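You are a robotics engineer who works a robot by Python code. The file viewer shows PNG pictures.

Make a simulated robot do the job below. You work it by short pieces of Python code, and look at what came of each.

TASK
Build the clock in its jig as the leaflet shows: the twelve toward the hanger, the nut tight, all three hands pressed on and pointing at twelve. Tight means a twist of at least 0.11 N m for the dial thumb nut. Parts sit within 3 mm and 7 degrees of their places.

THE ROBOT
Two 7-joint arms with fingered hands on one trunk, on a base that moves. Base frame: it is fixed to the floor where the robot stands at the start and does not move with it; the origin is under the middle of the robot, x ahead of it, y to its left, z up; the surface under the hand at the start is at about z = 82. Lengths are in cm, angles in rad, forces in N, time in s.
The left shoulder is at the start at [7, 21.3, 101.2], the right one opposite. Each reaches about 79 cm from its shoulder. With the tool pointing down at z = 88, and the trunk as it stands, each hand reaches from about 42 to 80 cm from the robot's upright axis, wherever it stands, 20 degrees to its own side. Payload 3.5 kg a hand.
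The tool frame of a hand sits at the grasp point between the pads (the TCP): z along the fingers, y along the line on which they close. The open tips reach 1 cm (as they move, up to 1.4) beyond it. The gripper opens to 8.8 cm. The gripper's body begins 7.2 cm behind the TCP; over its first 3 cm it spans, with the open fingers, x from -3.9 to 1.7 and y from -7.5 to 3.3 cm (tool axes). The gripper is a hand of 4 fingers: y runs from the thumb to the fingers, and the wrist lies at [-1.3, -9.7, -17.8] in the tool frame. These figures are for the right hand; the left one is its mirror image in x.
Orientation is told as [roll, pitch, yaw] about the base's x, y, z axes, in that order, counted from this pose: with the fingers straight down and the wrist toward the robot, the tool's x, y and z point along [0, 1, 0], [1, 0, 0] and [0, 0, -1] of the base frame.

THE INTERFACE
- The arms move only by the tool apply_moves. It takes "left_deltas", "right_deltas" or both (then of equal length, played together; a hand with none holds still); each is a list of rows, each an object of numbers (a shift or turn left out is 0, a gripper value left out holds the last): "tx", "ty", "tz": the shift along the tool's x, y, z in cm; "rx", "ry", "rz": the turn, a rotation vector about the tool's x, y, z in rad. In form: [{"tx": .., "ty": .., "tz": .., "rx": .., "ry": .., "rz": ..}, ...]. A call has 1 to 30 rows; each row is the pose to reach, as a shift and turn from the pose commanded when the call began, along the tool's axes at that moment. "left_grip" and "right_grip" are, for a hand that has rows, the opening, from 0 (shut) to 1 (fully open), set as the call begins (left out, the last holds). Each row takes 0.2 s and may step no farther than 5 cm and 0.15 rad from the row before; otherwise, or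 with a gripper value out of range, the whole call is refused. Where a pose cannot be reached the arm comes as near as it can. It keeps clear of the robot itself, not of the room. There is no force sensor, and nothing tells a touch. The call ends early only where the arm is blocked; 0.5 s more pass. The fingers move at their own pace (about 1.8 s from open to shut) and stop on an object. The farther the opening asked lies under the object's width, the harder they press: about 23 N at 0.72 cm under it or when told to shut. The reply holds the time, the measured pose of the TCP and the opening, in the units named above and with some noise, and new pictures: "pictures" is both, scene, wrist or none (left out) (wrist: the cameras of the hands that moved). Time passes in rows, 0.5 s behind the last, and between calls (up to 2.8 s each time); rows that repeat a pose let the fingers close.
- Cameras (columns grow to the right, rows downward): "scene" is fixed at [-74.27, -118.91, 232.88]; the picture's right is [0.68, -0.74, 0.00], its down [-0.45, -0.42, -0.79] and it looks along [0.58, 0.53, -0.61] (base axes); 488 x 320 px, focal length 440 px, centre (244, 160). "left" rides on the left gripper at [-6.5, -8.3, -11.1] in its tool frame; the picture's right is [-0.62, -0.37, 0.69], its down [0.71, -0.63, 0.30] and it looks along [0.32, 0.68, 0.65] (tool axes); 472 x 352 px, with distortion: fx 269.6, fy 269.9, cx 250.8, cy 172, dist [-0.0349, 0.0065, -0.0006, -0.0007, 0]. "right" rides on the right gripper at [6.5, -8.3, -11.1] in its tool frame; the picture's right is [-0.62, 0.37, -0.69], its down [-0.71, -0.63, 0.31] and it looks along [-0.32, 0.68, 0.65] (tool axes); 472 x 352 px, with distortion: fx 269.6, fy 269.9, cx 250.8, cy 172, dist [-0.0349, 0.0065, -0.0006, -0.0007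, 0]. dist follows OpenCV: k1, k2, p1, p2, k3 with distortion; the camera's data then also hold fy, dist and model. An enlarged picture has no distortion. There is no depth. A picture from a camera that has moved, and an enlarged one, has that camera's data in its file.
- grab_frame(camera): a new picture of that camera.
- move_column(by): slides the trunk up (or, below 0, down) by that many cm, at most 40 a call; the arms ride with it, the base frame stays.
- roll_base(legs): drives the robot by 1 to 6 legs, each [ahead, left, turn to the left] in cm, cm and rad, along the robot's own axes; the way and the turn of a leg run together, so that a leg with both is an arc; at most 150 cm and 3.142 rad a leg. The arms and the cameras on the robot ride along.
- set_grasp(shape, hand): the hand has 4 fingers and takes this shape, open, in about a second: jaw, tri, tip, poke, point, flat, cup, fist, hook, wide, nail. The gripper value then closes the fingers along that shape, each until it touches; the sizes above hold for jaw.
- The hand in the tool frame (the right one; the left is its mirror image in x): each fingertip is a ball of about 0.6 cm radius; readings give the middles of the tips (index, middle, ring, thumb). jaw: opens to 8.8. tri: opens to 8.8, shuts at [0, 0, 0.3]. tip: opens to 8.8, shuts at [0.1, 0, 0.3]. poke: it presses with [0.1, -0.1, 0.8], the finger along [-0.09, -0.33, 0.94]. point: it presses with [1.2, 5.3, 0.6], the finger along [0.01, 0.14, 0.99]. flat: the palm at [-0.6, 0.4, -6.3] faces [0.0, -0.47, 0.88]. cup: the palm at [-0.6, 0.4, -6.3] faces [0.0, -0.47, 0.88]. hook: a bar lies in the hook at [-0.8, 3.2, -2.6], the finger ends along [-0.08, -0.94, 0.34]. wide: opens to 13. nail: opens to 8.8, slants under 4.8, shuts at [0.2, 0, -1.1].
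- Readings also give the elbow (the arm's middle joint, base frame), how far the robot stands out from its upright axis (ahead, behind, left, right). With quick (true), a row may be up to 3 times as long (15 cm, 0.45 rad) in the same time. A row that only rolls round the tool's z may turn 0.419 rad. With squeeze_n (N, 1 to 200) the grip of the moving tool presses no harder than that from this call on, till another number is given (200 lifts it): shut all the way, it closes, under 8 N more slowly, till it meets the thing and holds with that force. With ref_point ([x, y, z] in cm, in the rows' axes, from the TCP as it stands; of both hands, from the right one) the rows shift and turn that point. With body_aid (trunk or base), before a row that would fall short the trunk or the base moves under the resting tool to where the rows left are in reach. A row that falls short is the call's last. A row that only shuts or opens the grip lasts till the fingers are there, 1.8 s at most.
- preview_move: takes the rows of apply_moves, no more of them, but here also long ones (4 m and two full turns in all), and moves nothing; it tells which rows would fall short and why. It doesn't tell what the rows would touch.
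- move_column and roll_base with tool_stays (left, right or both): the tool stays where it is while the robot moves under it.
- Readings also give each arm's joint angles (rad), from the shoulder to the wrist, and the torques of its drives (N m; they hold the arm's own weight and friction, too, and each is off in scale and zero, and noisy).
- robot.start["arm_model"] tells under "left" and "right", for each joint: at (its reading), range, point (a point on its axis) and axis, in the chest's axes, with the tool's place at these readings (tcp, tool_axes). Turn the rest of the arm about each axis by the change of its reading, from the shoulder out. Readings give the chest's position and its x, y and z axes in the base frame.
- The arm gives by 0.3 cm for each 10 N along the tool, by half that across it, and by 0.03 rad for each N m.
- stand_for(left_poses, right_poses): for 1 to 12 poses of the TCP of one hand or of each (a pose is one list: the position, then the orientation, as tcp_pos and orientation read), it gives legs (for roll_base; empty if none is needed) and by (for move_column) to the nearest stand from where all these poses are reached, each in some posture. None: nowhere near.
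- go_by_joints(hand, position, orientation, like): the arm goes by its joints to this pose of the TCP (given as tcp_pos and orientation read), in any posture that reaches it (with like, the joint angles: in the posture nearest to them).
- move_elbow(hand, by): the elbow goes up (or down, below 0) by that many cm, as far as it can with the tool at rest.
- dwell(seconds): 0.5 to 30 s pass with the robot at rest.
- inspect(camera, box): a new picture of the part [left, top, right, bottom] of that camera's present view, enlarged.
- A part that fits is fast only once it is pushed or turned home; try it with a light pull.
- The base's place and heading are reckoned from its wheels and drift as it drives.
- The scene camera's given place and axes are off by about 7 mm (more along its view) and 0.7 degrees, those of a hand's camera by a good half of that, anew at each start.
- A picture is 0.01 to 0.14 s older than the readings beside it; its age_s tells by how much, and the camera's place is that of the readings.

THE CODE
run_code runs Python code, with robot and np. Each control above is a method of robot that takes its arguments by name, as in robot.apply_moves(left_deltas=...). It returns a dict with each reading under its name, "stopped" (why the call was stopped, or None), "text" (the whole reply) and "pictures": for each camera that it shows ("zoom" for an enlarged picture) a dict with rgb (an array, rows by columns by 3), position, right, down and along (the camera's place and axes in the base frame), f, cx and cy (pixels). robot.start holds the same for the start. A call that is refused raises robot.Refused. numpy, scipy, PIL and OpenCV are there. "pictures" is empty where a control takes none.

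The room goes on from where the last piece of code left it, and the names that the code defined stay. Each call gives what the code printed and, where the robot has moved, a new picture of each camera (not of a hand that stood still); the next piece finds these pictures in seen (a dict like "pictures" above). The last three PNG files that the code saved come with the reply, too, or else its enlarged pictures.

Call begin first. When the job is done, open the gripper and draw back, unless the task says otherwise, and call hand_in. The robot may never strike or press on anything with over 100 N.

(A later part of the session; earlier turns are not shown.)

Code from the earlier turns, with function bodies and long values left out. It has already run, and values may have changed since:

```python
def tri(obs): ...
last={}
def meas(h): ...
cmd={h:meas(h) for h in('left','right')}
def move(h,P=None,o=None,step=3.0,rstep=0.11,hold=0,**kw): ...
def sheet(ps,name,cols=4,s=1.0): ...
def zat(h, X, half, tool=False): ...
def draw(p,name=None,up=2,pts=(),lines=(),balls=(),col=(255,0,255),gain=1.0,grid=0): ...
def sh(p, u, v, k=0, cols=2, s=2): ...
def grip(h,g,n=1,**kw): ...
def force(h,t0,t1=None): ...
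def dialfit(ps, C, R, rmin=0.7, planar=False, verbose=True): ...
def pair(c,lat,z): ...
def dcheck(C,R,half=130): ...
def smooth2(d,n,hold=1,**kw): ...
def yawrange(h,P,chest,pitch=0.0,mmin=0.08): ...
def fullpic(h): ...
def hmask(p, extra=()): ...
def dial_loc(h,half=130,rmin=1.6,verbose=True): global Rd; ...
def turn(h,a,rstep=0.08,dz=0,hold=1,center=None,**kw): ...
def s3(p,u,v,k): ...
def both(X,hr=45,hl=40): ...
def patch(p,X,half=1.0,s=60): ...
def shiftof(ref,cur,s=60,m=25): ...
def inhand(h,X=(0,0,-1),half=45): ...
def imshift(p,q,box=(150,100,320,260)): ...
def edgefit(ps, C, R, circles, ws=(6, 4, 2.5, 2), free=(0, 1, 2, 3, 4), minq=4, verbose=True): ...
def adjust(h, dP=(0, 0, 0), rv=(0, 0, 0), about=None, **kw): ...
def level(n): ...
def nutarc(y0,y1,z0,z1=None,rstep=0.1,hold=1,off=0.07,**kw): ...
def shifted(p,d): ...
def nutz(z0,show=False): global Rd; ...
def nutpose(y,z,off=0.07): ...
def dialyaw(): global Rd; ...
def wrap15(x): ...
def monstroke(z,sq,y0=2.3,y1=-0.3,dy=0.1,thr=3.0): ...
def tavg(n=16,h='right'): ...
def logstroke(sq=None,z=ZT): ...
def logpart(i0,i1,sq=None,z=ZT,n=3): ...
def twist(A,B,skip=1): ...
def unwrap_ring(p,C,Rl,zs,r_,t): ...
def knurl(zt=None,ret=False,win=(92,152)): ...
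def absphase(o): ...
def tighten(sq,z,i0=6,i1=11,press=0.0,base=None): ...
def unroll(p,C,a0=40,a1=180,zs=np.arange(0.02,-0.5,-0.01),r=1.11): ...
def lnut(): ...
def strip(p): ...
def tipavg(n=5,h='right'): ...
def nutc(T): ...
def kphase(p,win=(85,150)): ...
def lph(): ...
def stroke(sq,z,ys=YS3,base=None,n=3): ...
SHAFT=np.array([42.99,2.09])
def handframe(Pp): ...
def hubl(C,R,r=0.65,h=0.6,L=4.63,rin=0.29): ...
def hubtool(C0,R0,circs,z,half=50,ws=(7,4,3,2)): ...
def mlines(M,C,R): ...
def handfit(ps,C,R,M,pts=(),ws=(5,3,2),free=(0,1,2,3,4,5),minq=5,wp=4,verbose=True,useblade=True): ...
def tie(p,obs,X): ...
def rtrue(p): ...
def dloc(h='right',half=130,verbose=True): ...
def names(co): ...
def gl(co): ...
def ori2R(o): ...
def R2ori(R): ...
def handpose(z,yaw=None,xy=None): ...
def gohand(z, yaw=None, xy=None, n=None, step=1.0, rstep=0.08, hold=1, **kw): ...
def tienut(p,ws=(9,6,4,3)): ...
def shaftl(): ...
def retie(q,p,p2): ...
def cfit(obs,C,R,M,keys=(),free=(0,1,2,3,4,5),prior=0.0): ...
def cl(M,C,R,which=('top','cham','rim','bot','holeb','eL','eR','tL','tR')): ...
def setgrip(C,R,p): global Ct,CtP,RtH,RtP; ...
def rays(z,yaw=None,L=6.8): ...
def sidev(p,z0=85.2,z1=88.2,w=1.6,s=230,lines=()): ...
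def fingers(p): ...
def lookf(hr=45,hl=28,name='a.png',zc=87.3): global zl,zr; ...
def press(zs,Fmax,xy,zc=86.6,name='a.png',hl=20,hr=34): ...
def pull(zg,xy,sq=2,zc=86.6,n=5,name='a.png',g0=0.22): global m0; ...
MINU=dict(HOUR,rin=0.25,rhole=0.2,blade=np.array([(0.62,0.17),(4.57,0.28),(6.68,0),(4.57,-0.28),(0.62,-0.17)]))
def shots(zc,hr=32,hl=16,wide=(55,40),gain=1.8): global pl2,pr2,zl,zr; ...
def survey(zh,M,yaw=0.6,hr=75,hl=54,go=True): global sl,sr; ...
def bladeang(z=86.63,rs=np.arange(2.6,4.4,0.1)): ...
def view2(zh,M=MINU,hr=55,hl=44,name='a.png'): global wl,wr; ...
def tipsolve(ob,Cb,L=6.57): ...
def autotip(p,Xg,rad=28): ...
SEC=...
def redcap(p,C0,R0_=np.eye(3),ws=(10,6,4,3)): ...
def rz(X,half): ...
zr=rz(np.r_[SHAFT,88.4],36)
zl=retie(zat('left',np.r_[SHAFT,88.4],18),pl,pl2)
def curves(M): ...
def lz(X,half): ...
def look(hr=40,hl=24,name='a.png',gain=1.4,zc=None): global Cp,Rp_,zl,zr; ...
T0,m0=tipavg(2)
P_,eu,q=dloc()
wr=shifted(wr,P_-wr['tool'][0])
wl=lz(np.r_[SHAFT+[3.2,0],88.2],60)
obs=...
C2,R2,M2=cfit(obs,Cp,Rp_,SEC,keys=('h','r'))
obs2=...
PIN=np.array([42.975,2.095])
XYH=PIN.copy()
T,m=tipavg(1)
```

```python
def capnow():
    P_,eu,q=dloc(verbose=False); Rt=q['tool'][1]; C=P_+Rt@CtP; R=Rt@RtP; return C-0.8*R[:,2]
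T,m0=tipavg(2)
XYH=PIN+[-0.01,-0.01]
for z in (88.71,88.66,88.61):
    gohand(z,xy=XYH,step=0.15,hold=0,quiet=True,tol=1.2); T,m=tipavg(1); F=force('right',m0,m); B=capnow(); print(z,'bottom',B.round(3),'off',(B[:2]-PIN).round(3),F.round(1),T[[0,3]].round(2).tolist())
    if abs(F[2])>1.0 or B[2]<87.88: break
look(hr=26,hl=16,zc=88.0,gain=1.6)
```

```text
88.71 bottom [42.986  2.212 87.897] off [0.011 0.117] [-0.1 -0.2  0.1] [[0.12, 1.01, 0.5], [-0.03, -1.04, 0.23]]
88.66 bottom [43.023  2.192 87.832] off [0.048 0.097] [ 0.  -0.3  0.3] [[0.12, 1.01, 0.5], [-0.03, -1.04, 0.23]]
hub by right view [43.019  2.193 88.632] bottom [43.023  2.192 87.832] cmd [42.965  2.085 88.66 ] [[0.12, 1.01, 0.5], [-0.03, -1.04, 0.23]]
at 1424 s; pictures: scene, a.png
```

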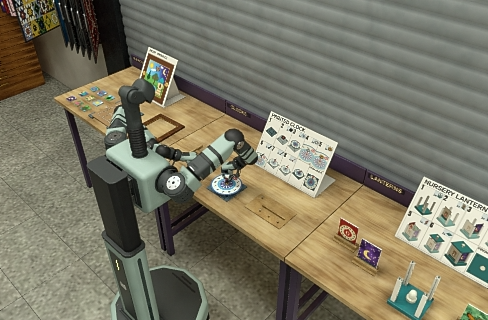

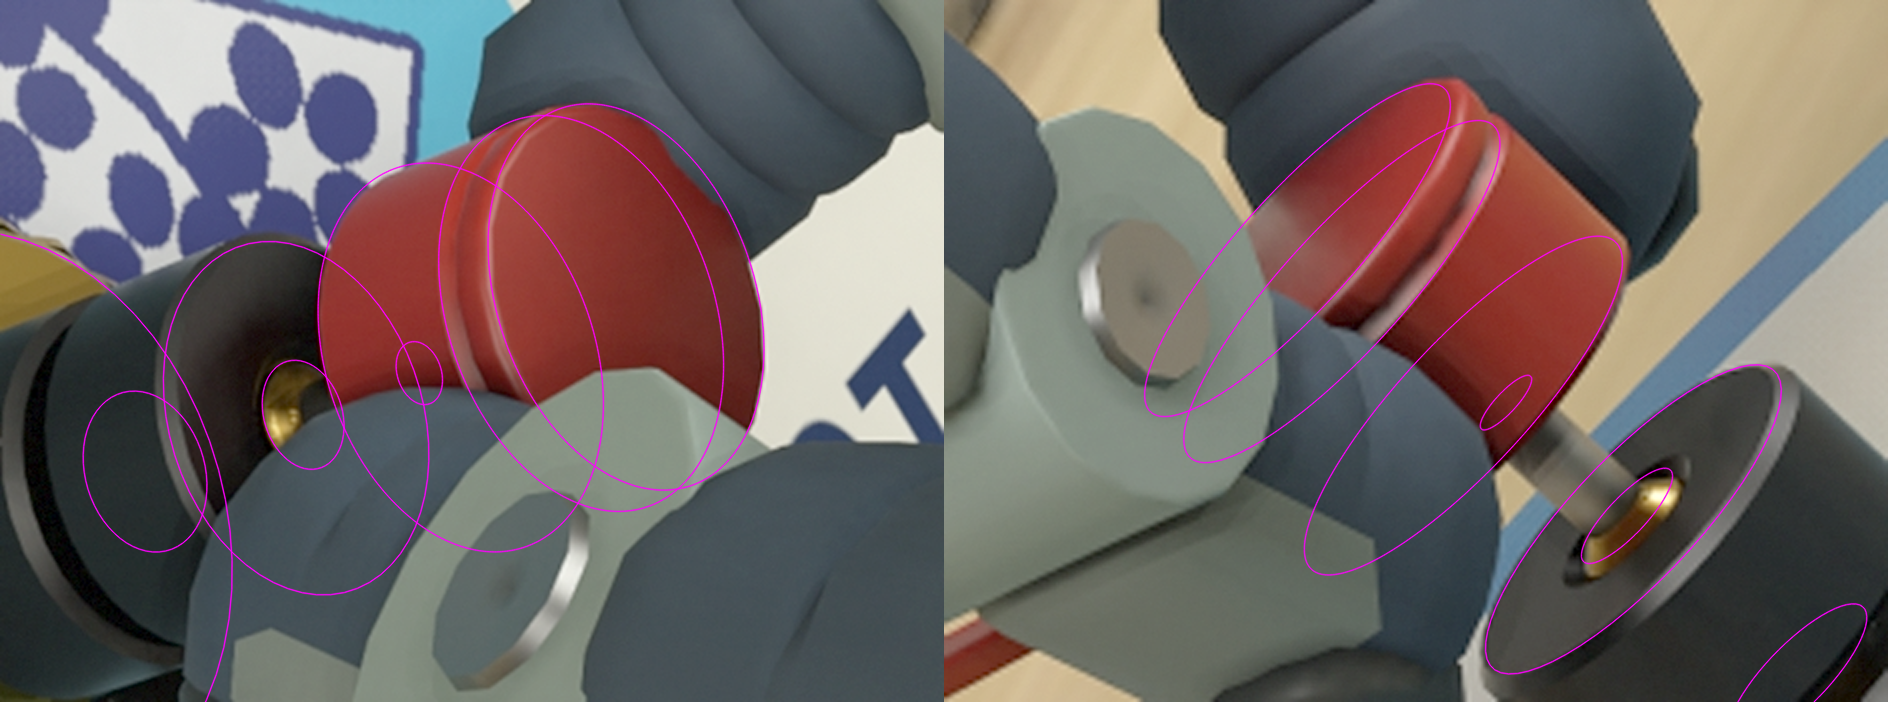

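```python
z=88.66
for it in range(4):
    B=capnow(); e=B[:2]-PIN
    if np.linalg.norm(e)<0.04: break
    XYH=XYH-0.6*e
    gohand(z,xy=XYH,step=0.15,hold=0,quiet=True,tol=1.2); T,m=tipavg(1); F=force('right',m0,m); B=capnow(); print(XYH.round(3),'bottom',B.round(3),'off',(B[:2]-PIN).round(3),F.round(1),T[[0,3]].round(2).tolist())
    if np.linalg.norm(F)>1.5: break
look(hr=26,hl=16,zc=88.0,gain=1.6)
```

```text
[42.937  2.027] bottom [43.026  2.191 87.834] off [0.051 0.096] [-0.   0.  -0.1] [[0.12, 1.01, 0.5], [-0.03, -1.04, 0.23]]
[42.906  1.969] bottom [42.991  2.1   87.775] off [0.016 0.005] [-0.1 -0.3  0.1] [[0.12, 1.01, 0.5], [-0.03, -1.04, 0.23]]
hub by right view [42.988  2.102 88.575] bottom [42.991  2.1   87.775] cmd [42.906  1.969 88.66 ] [[0.12, 1.01, 0.5], [-0.03, -1.04, 0.23]]
at 1426 s; pictures: scene, a.png
```

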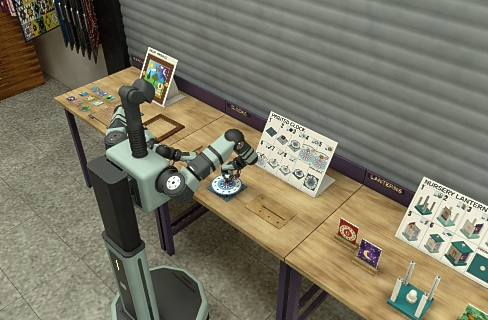

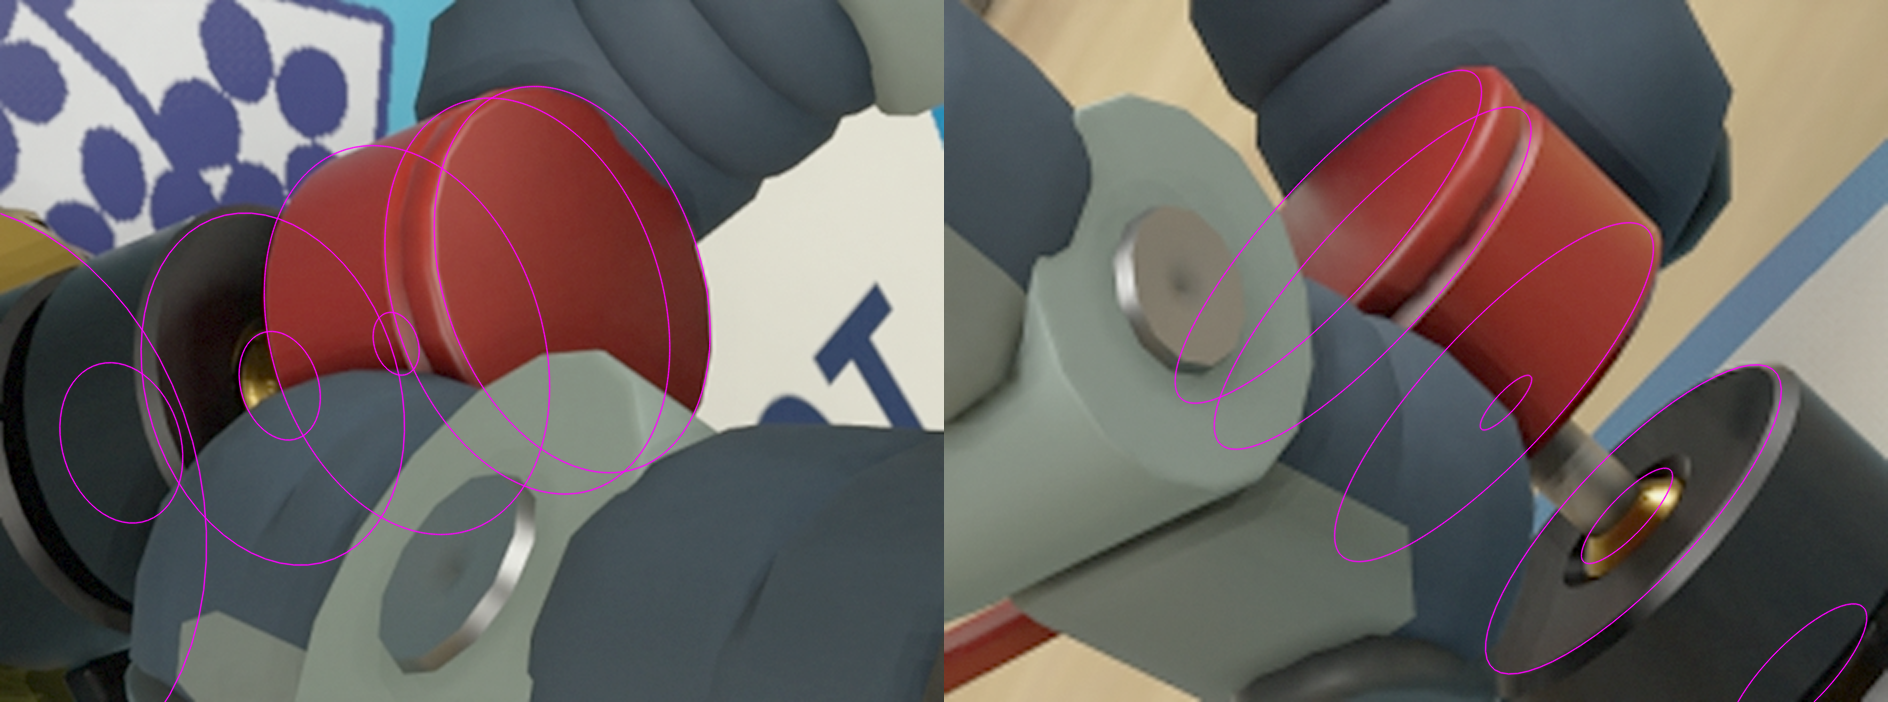

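```python
XYH=XYH+[0.005,0.02]
for z in (88.58,88.5,88.42):
    gohand(z,xy=XYH,step=0.15,hold=0,quiet=True,tol=1.2); T,m=tipavg(1); F=force('right',m0,m); B=capnow(); print(z,'bottom',B.round(3),'off',(B[:2]-PIN).round(3),F.round(1),T[[0,3]].round(2).tolist())
    if abs(F[2])>1.2: break
def blade(name='b.png',z=87.8):
    global wr,wl
    P_,eu,q=dloc(); wr=zat('right',np.r_[SHAFT+[3.2,0],z],100); wr=shifted(wr,P_-wr['tool'][0]); wl=lz(np.r_[SHAFT+[3.2,0],z],60)
    sheet([draw(p,up=2,gain=1.4,lines=cl(SEC,Cp,Rp_,('top','eL','eR','tL','tR'))) for p in(wr,wl)],name,cols=2)
    print('model dir',np.degrees(np.arctan2(Rp_[1,0],Rp_[0,0])).round(1))
look(hr=26,hl=16,zc=87.8,gain=1.6); blade()
```

```text
88.58 bottom [42.996  2.1   87.777] off [0.021 0.005] [-0.1 -0.1 -0.1] [[0.12, 1.01, 0.5], [-0.03, -1.04, 0.23]]
88.5 bottom [42.943  2.103 87.677] off [-0.032  0.008] [-0.6  0.2 -0.2] [[0.12, 1.01, 0.5], [-0.03, -1.04, 0.23]]
88.42 bottom [42.978  2.098 87.614] off [0.003 0.003] [-0.2 -0.4  0. ] [[0.12, 1.01, 0.5], [-0.03, -1.04, 0.23]]
hub by right view [42.976  2.099 88.414] bottom [42.978  2.098 87.614] cmd [42.911  1.989 88.42 ] [[0.12, 1.01, 0.5], [-0.03, -1.04, 0.23]]
true [43.054  2.052 88.32 ] true-read [ 0.06  -0.006  0.047] true-cmd [ 0.001  0.219 -0.094] dial rpy [-0.21  0.17 -2.65] corr 0.95
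model dir -1.3
at 1428 s; pictures: scene, a.png, b.png
```

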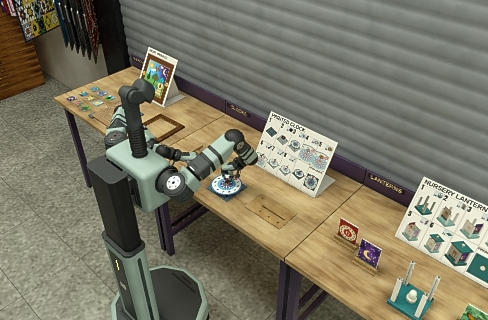

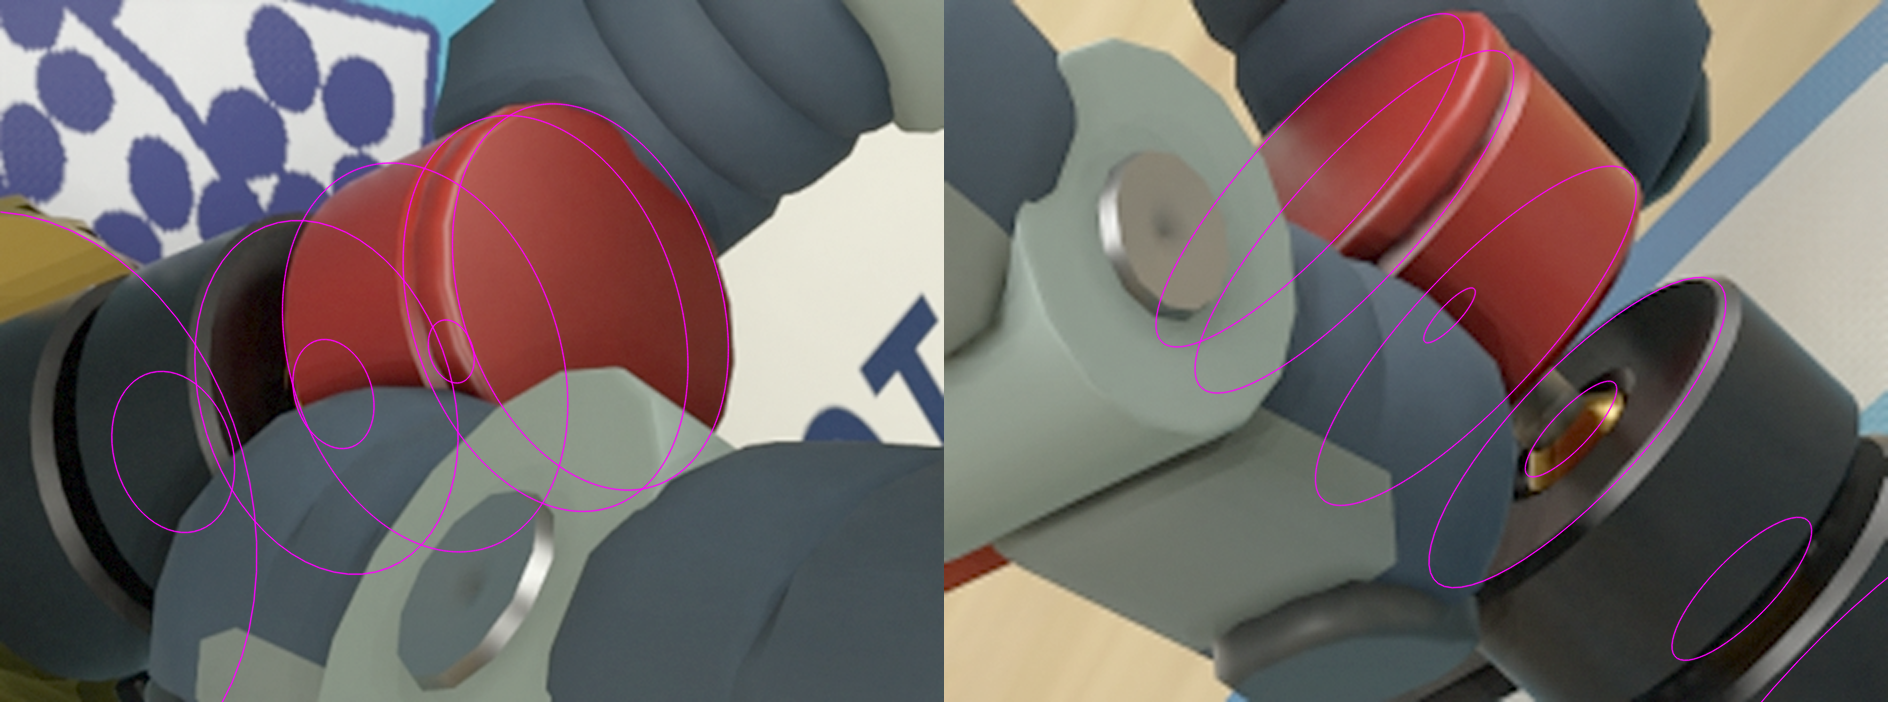

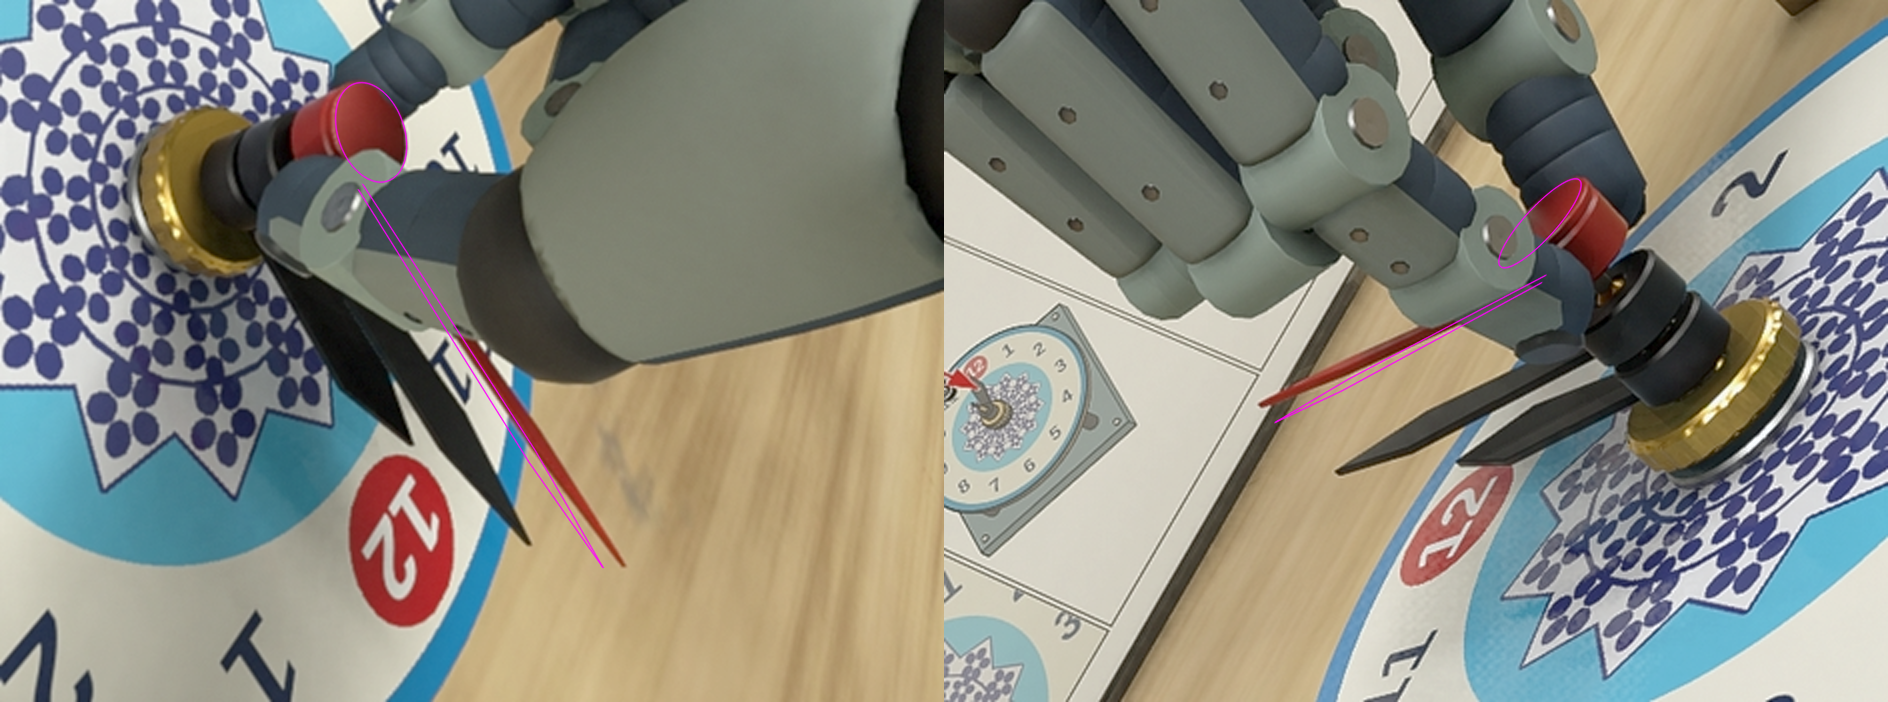

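```python
def bdir(a,b,zb=None):
    X=tri([sh(wr,*a,0),sh(wl,*b,1)]); X=X[0] if isinstance(X,tuple) else X
    v=X-np.r_[PIN,(Cp[2]-0.67) if zb is None else zb]; print('tip',X.round(2),'dir',np.degrees(np.arctan2(v[1],v[0])).round(1),'elev',np.degrees(np.arctan2(v[2],np.hypot(*v[:2]))).round(1),'len',np.linalg.norm(v).round(2))
bdir((625,566),(1260,405))
bdir((529,545),(1337,472),86.63); bdir((411,444),(1459,464),85.9)
```

```text
tip [49.85  1.91 88.12] dir -1.6 elev 3.1 len 6.89
tip [49.57  2.11 86.62] dir 0.1 elev -0.1 len 6.59
tip [47.56  2.04 85.83] dir -0.6 elev -0.9 len 4.58
at 1428 s; pictures: none, as the robot has not moved
```

```python
for z in (88.33,88.24,88.15,88.06):
    gohand(z,xy=XYH,step=0.15,hold=0,quiet=True,tol=1.2); T,m=tipavg(1); F=force('right',m0,m); B=capnow(); print(z,'bottom',B.round(3),'off',(B[:2]-PIN).round(3),F.round(1),T[[0,3]].round(2).tolist())
    if abs(F[2])>1.2: break
look(hr=26,hl=16,zc=87.6,gain=1.6); blade(z=87.4)
```

```text
88.33 bottom [43.011  2.095 87.553] off [0.036 0.   ] [ 0.1 -0.5 -0. ] [[0.12, 1.01, 0.5], [-0.03, -1.04, 0.23]]
88.24 bottom [43.03   2.092 87.39 ] off [ 0.055 -0.003] [ 0.2 -0.8 -0. ] [[0.12, 1.01, 0.5], [-0.03, -1.04, 0.23]]
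88.15 bottom [42.962  2.092 87.337] off [-0.013 -0.003] [-0.9 -0.8 -0.1] [[0.12, 1.01, 0.5], [-0.03, -1.04, 0.23]]
88.06 bottom [42.994  2.09  87.273] off [ 0.019 -0.005] [-0.2 -0.8 -0. ] [[0.12, 1.01, 0.5], [-0.03, -1.04, 0.23]]
hub by right view [42.992  2.091 88.073] bottom [42.994  2.09  87.273] cmd [42.911  1.989 88.06 ] [[0.12, 1.01, 0.5], [-0.03, -1.04, 0.23]]
true [43.07   2.044 87.98 ] true-read [-0.01  -0.134  0.076] true-cmd [ 0.017  0.211 -0.074] dial rpy [-0.24  0.18 -2.68] corr 0.95
model dir -1.4
at 1432 s; pictures: scene, right, a.png, b.png
```

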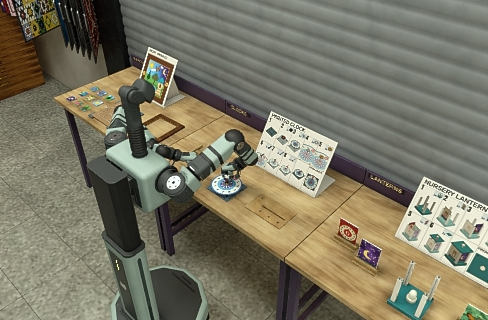

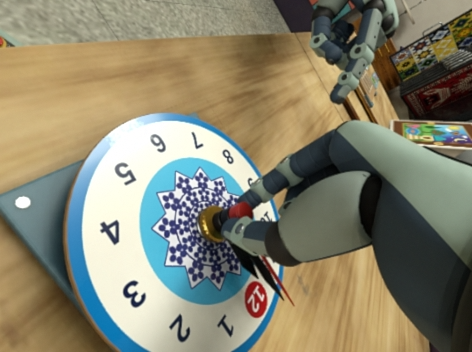

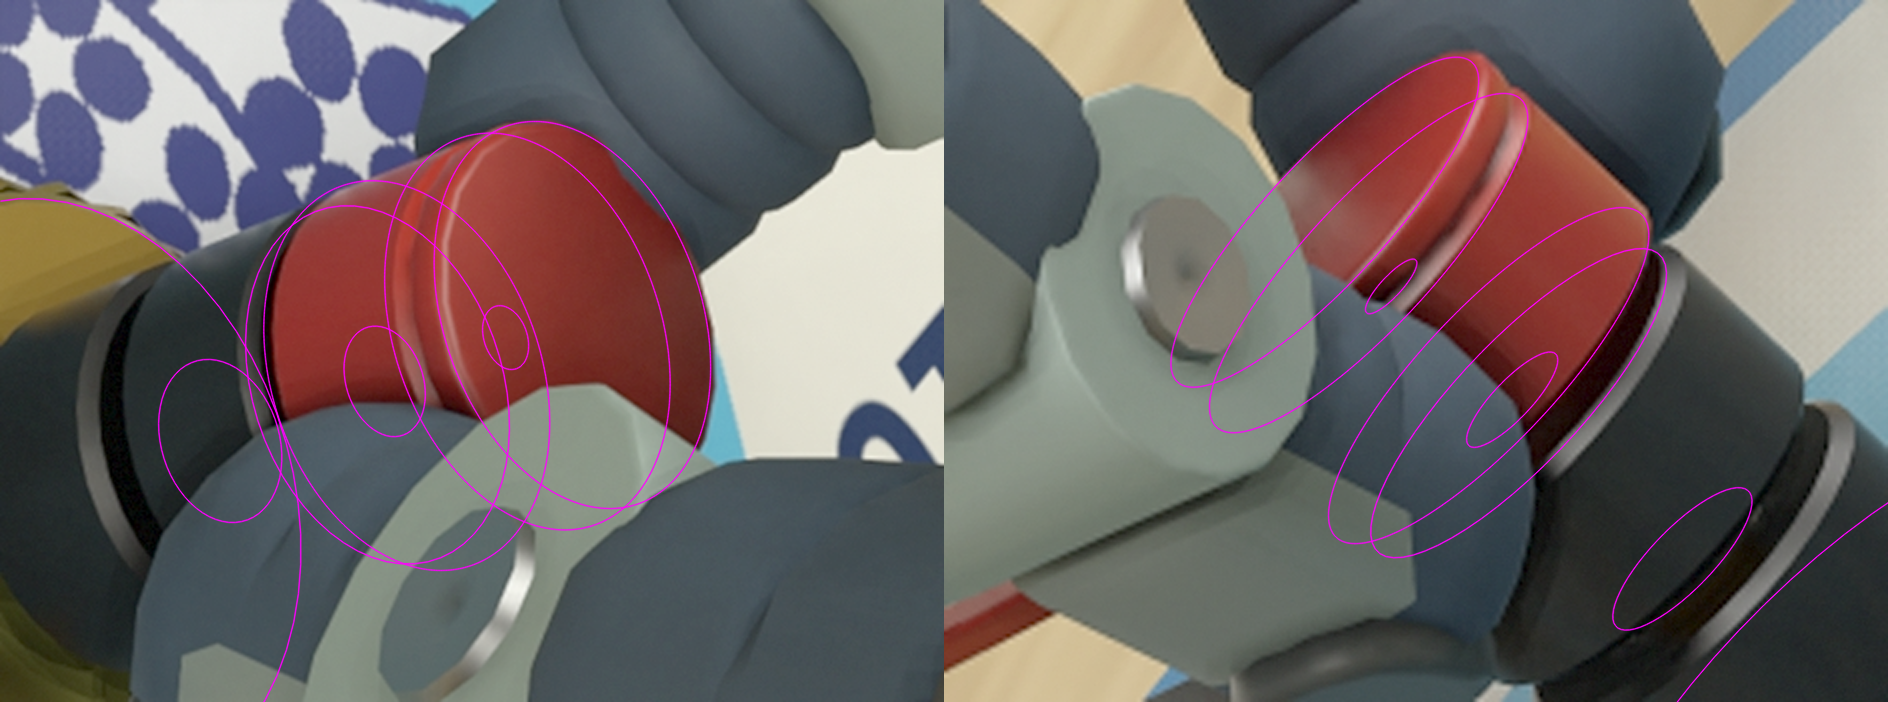

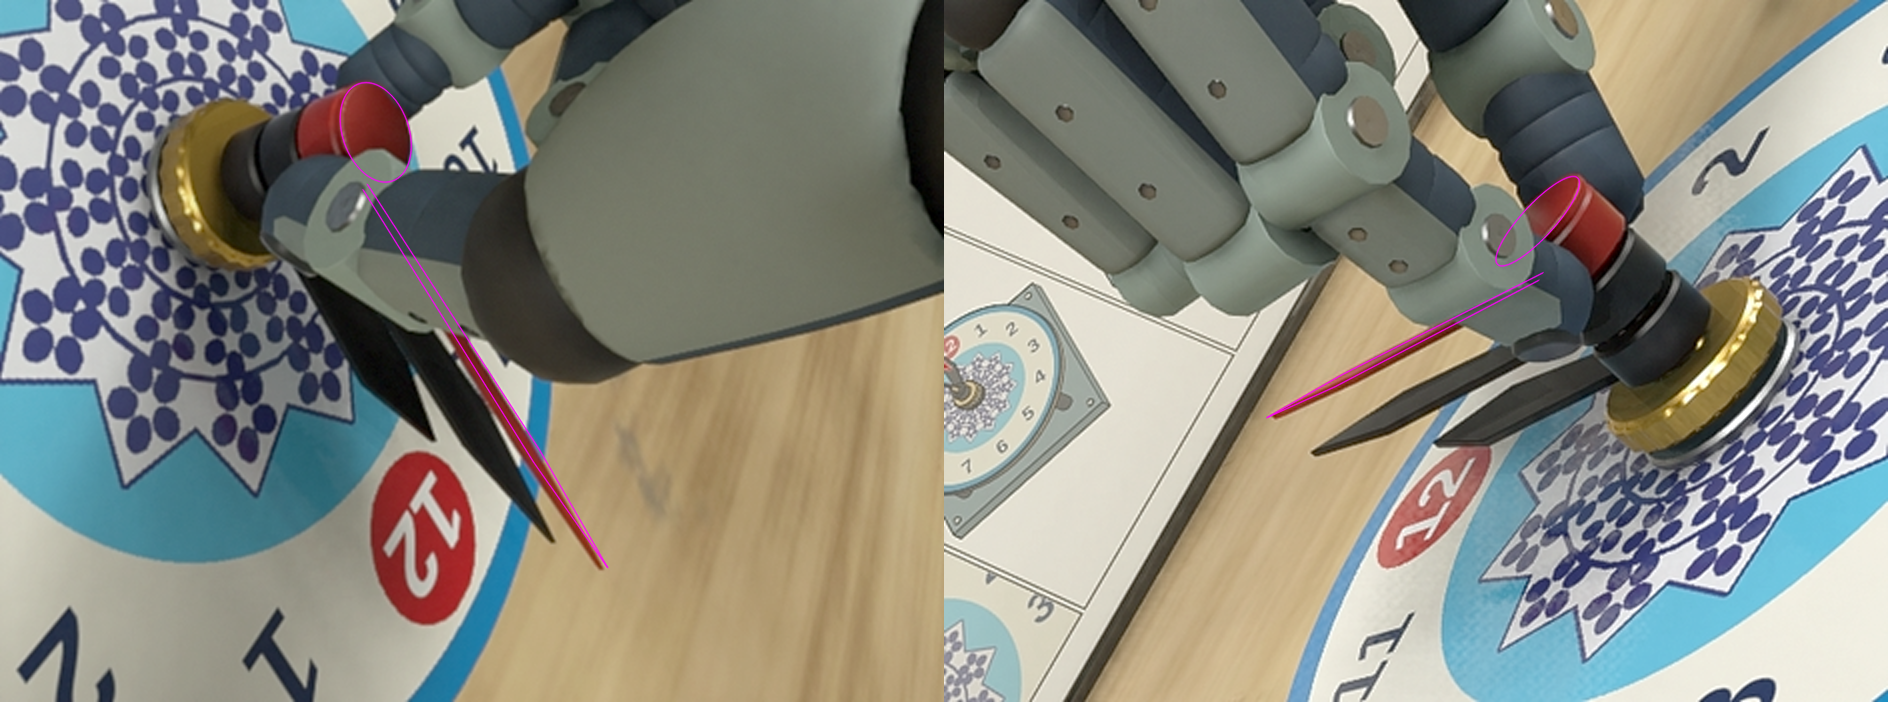

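```python
XYH=XYH+[0.01,0.04]
ims=[lz(np.r_[SHAFT,87.6],16)]
for z in (87.98,87.90,87.82,87.74,87.66):
    gohand(z,xy=XYH,step=0.15,hold=0,quiet=True,tol=1.2); T,m=tipavg(1); F=force('right',m0,m); B=capnow(); print(z,'bottom',B.round(3),'off',(B[:2]-PIN).round(3),F.round(1),T[[0,3]].round(2).tolist())
    ims.append(lz(np.r_[SHAFT,87.6],16))
    if abs(F[2])>3.0: break
sheet([draw(p,up=1,gain=1.6) for p in ims+[ims[-1]]*((-len(ims))%3)],'c.png',cols=3)
look(hr=26,hl=16,zc=87.6,gain=1.6); blade(z=87.4)
```

```text
87.98 bottom [42.975  2.127 87.218] off [-0.     0.032] [-0.6 -0.1 -0. ] [[0.12, 1.01, 0.5], [-0.03, -1.04, 0.23]]
87.9 bottom [42.961  2.155 87.183] off [-0.014  0.06 ] [-1.   0.7 -0.8] [[0.08, 1.04, 0.48], [-0.03, -1.04, 0.23]]
87.82 bottom [42.988  2.153 87.121] off [0.013 0.058] [-0.4 -0.  -2. ] [[0.08, 1.04, 0.48], [-0.03, -1.04, 0.23]]
87.74 bottom [43.009  2.155 87.091] off [0.034 0.06 ] [ 0.  -0.1 -2.6] [[0.08, 1.04, 0.48], [-0.03, -1.04, 0.23]]
87.66 bottom [43.009  2.155 87.091] off [0.034 0.06 ] [ 0.2 -0.1 -2.5] [[0.08, 1.04, 0.48], [-0.03, -1.04, 0.23]]
hub by right view [43.006  2.156 87.891] bottom [43.009  2.155 87.091] cmd [42.921  2.029 87.66 ] [[0.08, 1.04, 0.48], [-0.03, -1.04, 0.23]]
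true [43.084  2.109 87.798] true-read [ 0.03  -0.018  0.086] true-cmd [0.021 0.236 0.144] dial rpy [-0.29  0.06 -2.75] corr 0.95
model dir -1.4
at 1437 s; pictures: scene, c.png, a.png, b.png
```

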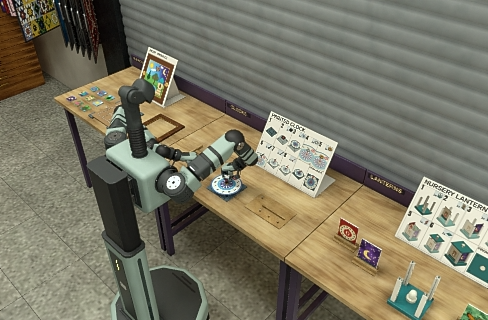

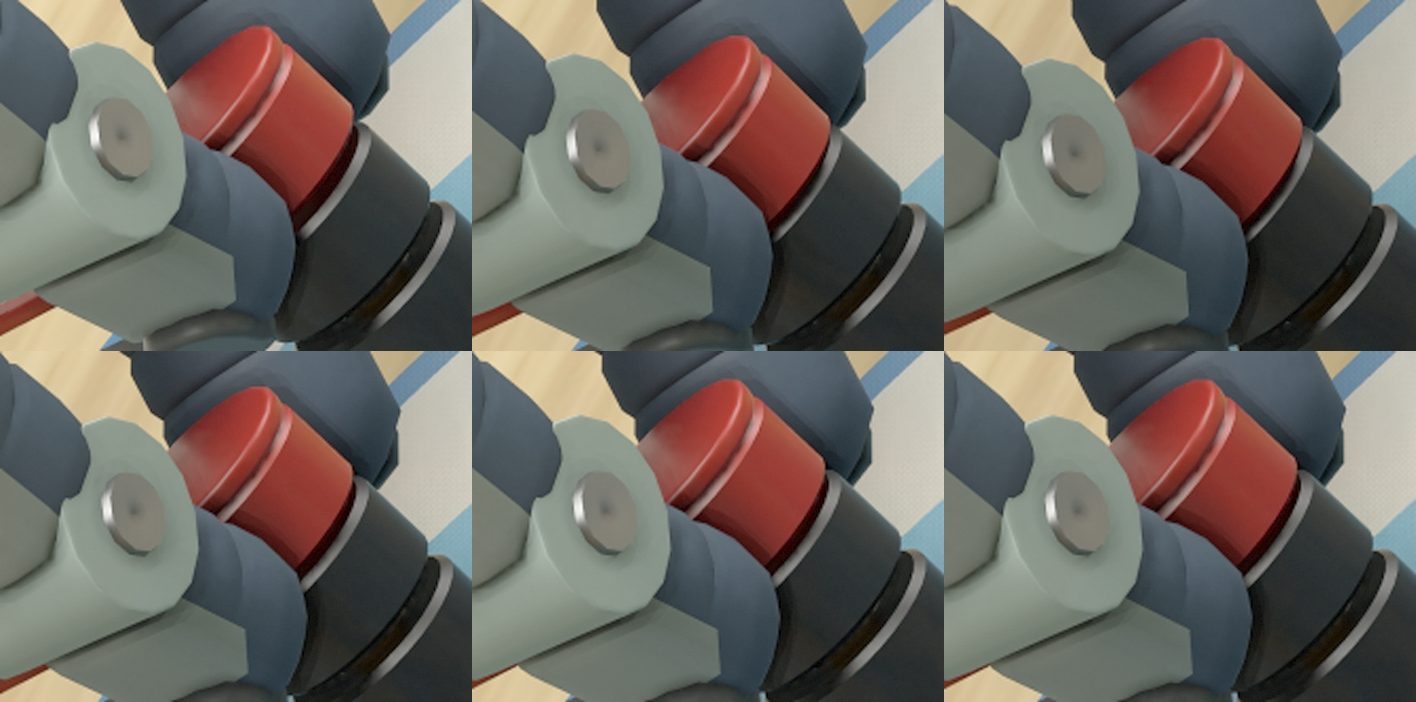

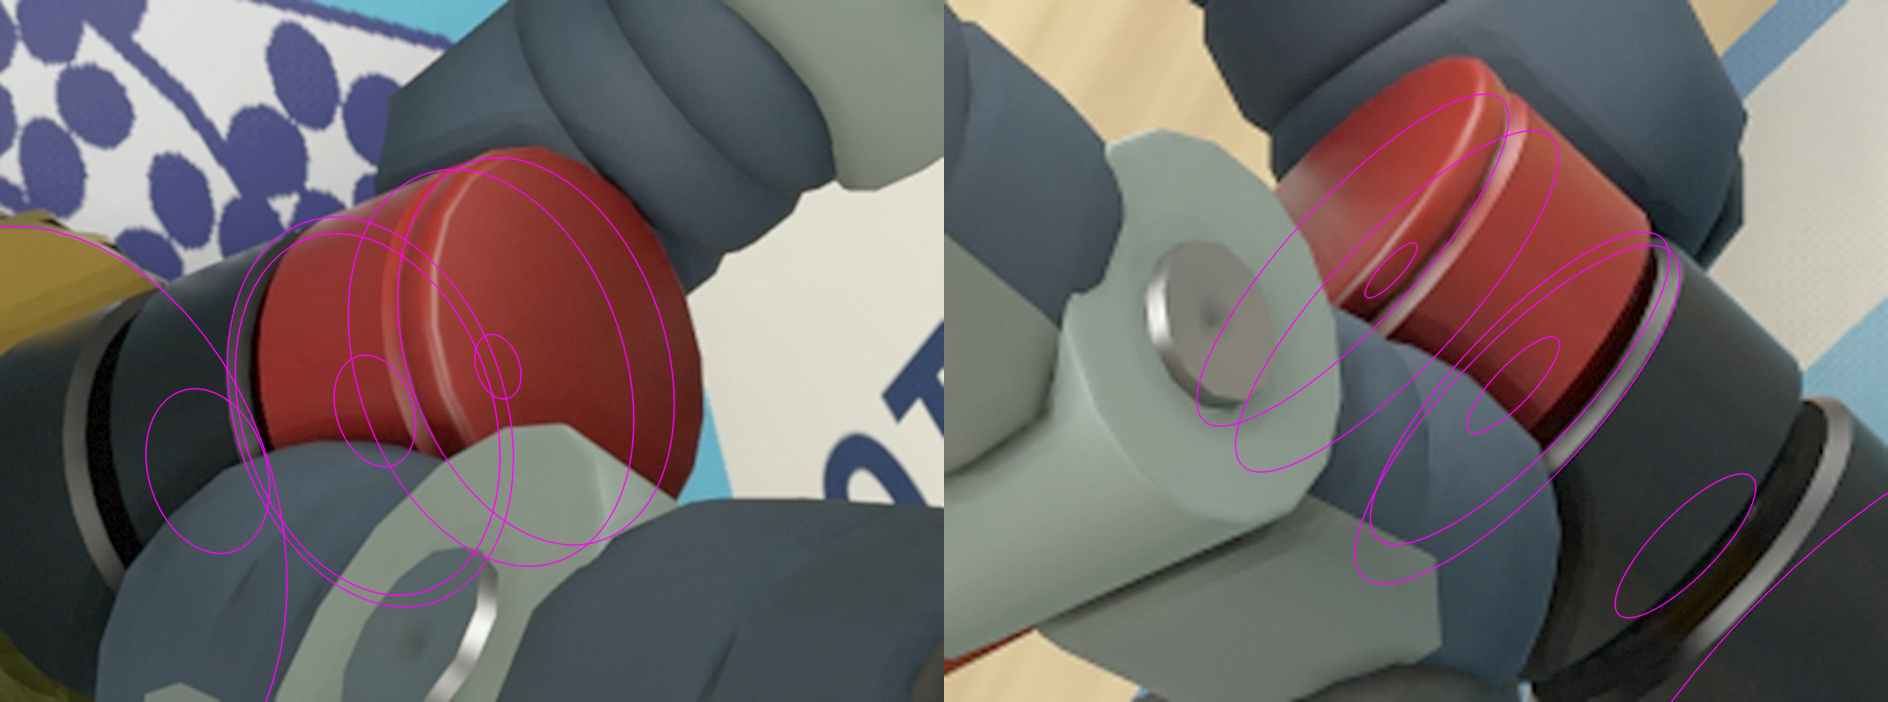

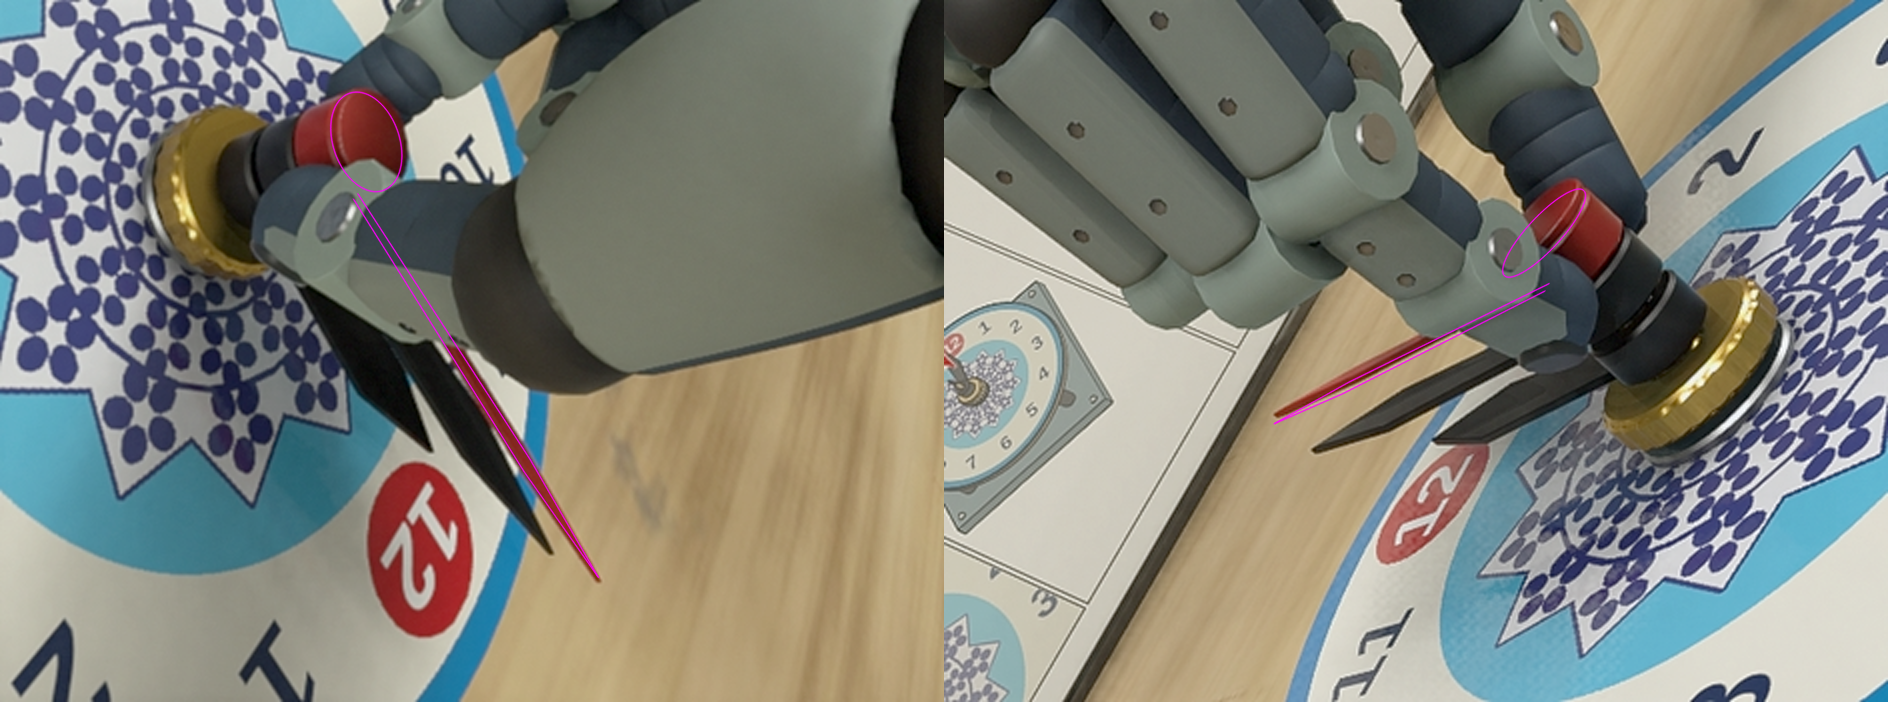

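```python
bdir((599,581),(1275,415),87.37)
ims=[]
for z in (87.85,88.0,88.1,88.2,88.28,88.36):
    gohand(z,xy=XYH,step=0.2,hold=0,quiet=True,tol=1.2); T,m=tipavg(1); F=force('right',m0,m); B=capnow(); print(z,'tool-bottom',B.round(3),F.round(1),T[[0,3]].round(2).tolist())
    ims.append(lz(np.r_[SHAFT,87.6],16))
    if F[2]>0.8: break
sheet([draw(p,up=1,gain=1.6) for p in ims+[ims[-1]]*((-len(ims))%3)],'c.png',cols=3)
```

```text
tip [49.88  1.89 87.31] dir -1.7 elev -0.5 len 6.91
87.85 tool-bottom [43.025  2.148 87.197] [ 0.6 -0.6 -1.7] [[0.08, 1.04, 0.48], [-0.03, -1.04, 0.23]]
88.0 tool-bottom [42.994  2.108 87.26 ] [-0.3 -1.4 -0.4] [[0.12, 1.07, 0.4], [-0.03, -1.04, 0.23]]
88.1 tool-bottom [43.016  2.116 87.29 ] [ 0.3 -1.   0.2] [[0.12, 1.07, 0.4], [-0.03, -1.04, 0.23]]
88.2 tool-bottom [43.011  2.097 87.329] [ 0.  -0.4  1.2] [[0.12, 1.07, 0.4], [-0.03, -1.04, 0.23]]
at 1441 s; pictures: scene, c.png
```

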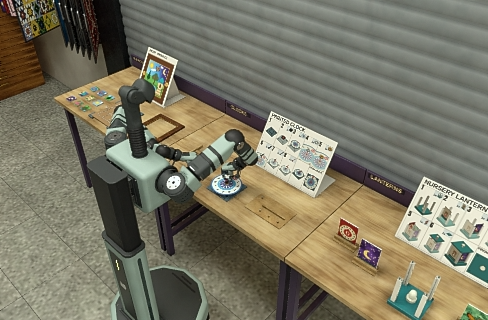

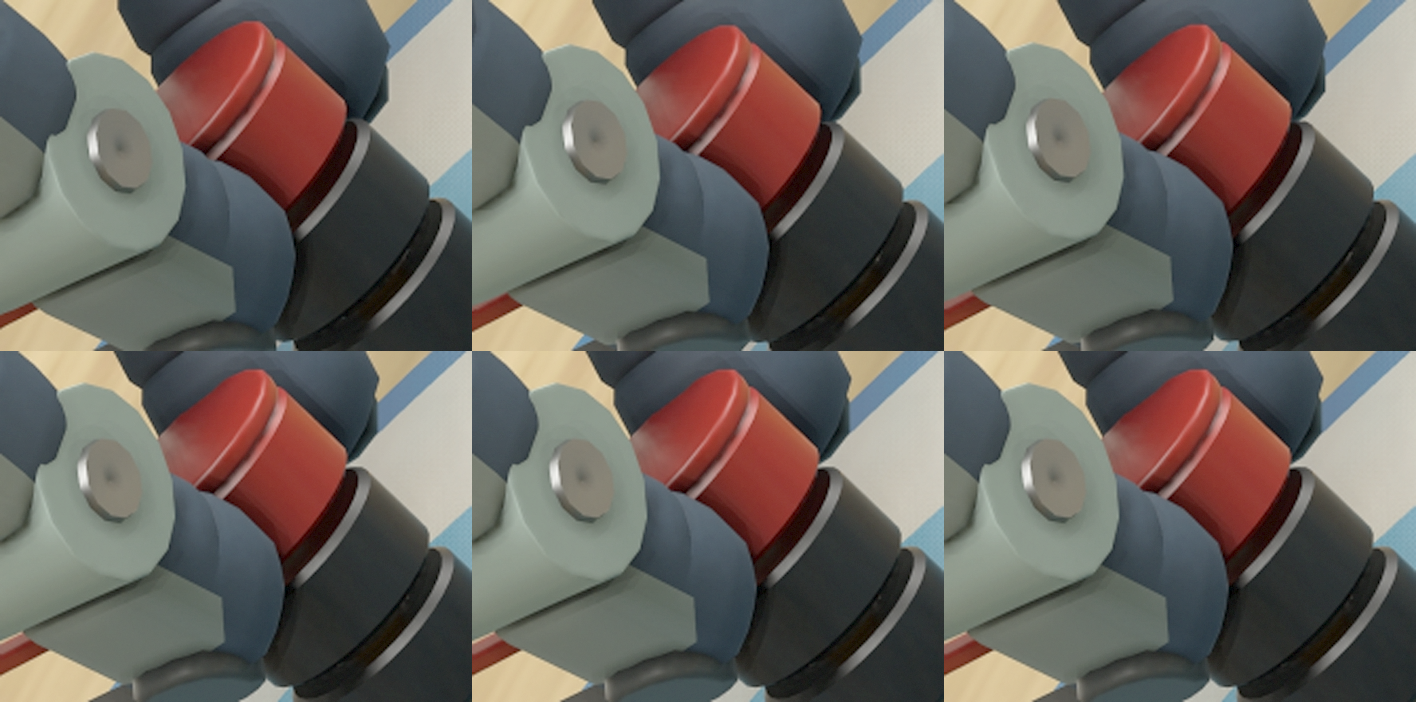

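```python
gohand(88.05,xy=XYH+[0,0.03],step=0.2,hold=0,quiet=True,tol=1.2); T,m=tipavg(1); print(force('right',m0,m).round(1))
ims=[lz(np.r_[SHAFT,87.6],16)]
grip('right',0.26,5); print(last['right_opening'],[last['right_fingertips'][j] for j in(0,3)]); ims.append(lz(np.r_[SHAFT,87.6],16))
move('right',cmd['right'][0]+[0,0,4],step=0.8,quiet=True); ims.append(lz(np.r_[SHAFT,87.6],16))
sheet([draw(p,up=1,gain=1.6) for p in ims],'c.png',cols=3)
survey(88.1,SEC)
```

```text
[-0.5 -0.1  0.2]
2.03 [[0.07, 1.77, 0.45], [-0.1, -1.8, 0.32]]
true [45.564 -6.794 92.528] true-read [ 0.149 -0.09  -0.   ] true-cmd [ 0.064  0.198 -0.04 ] dial rpy [ 0.    0.2  -2.66] corr 0.87
at 1449 s; pictures: scene, right, c.png, a.png
```

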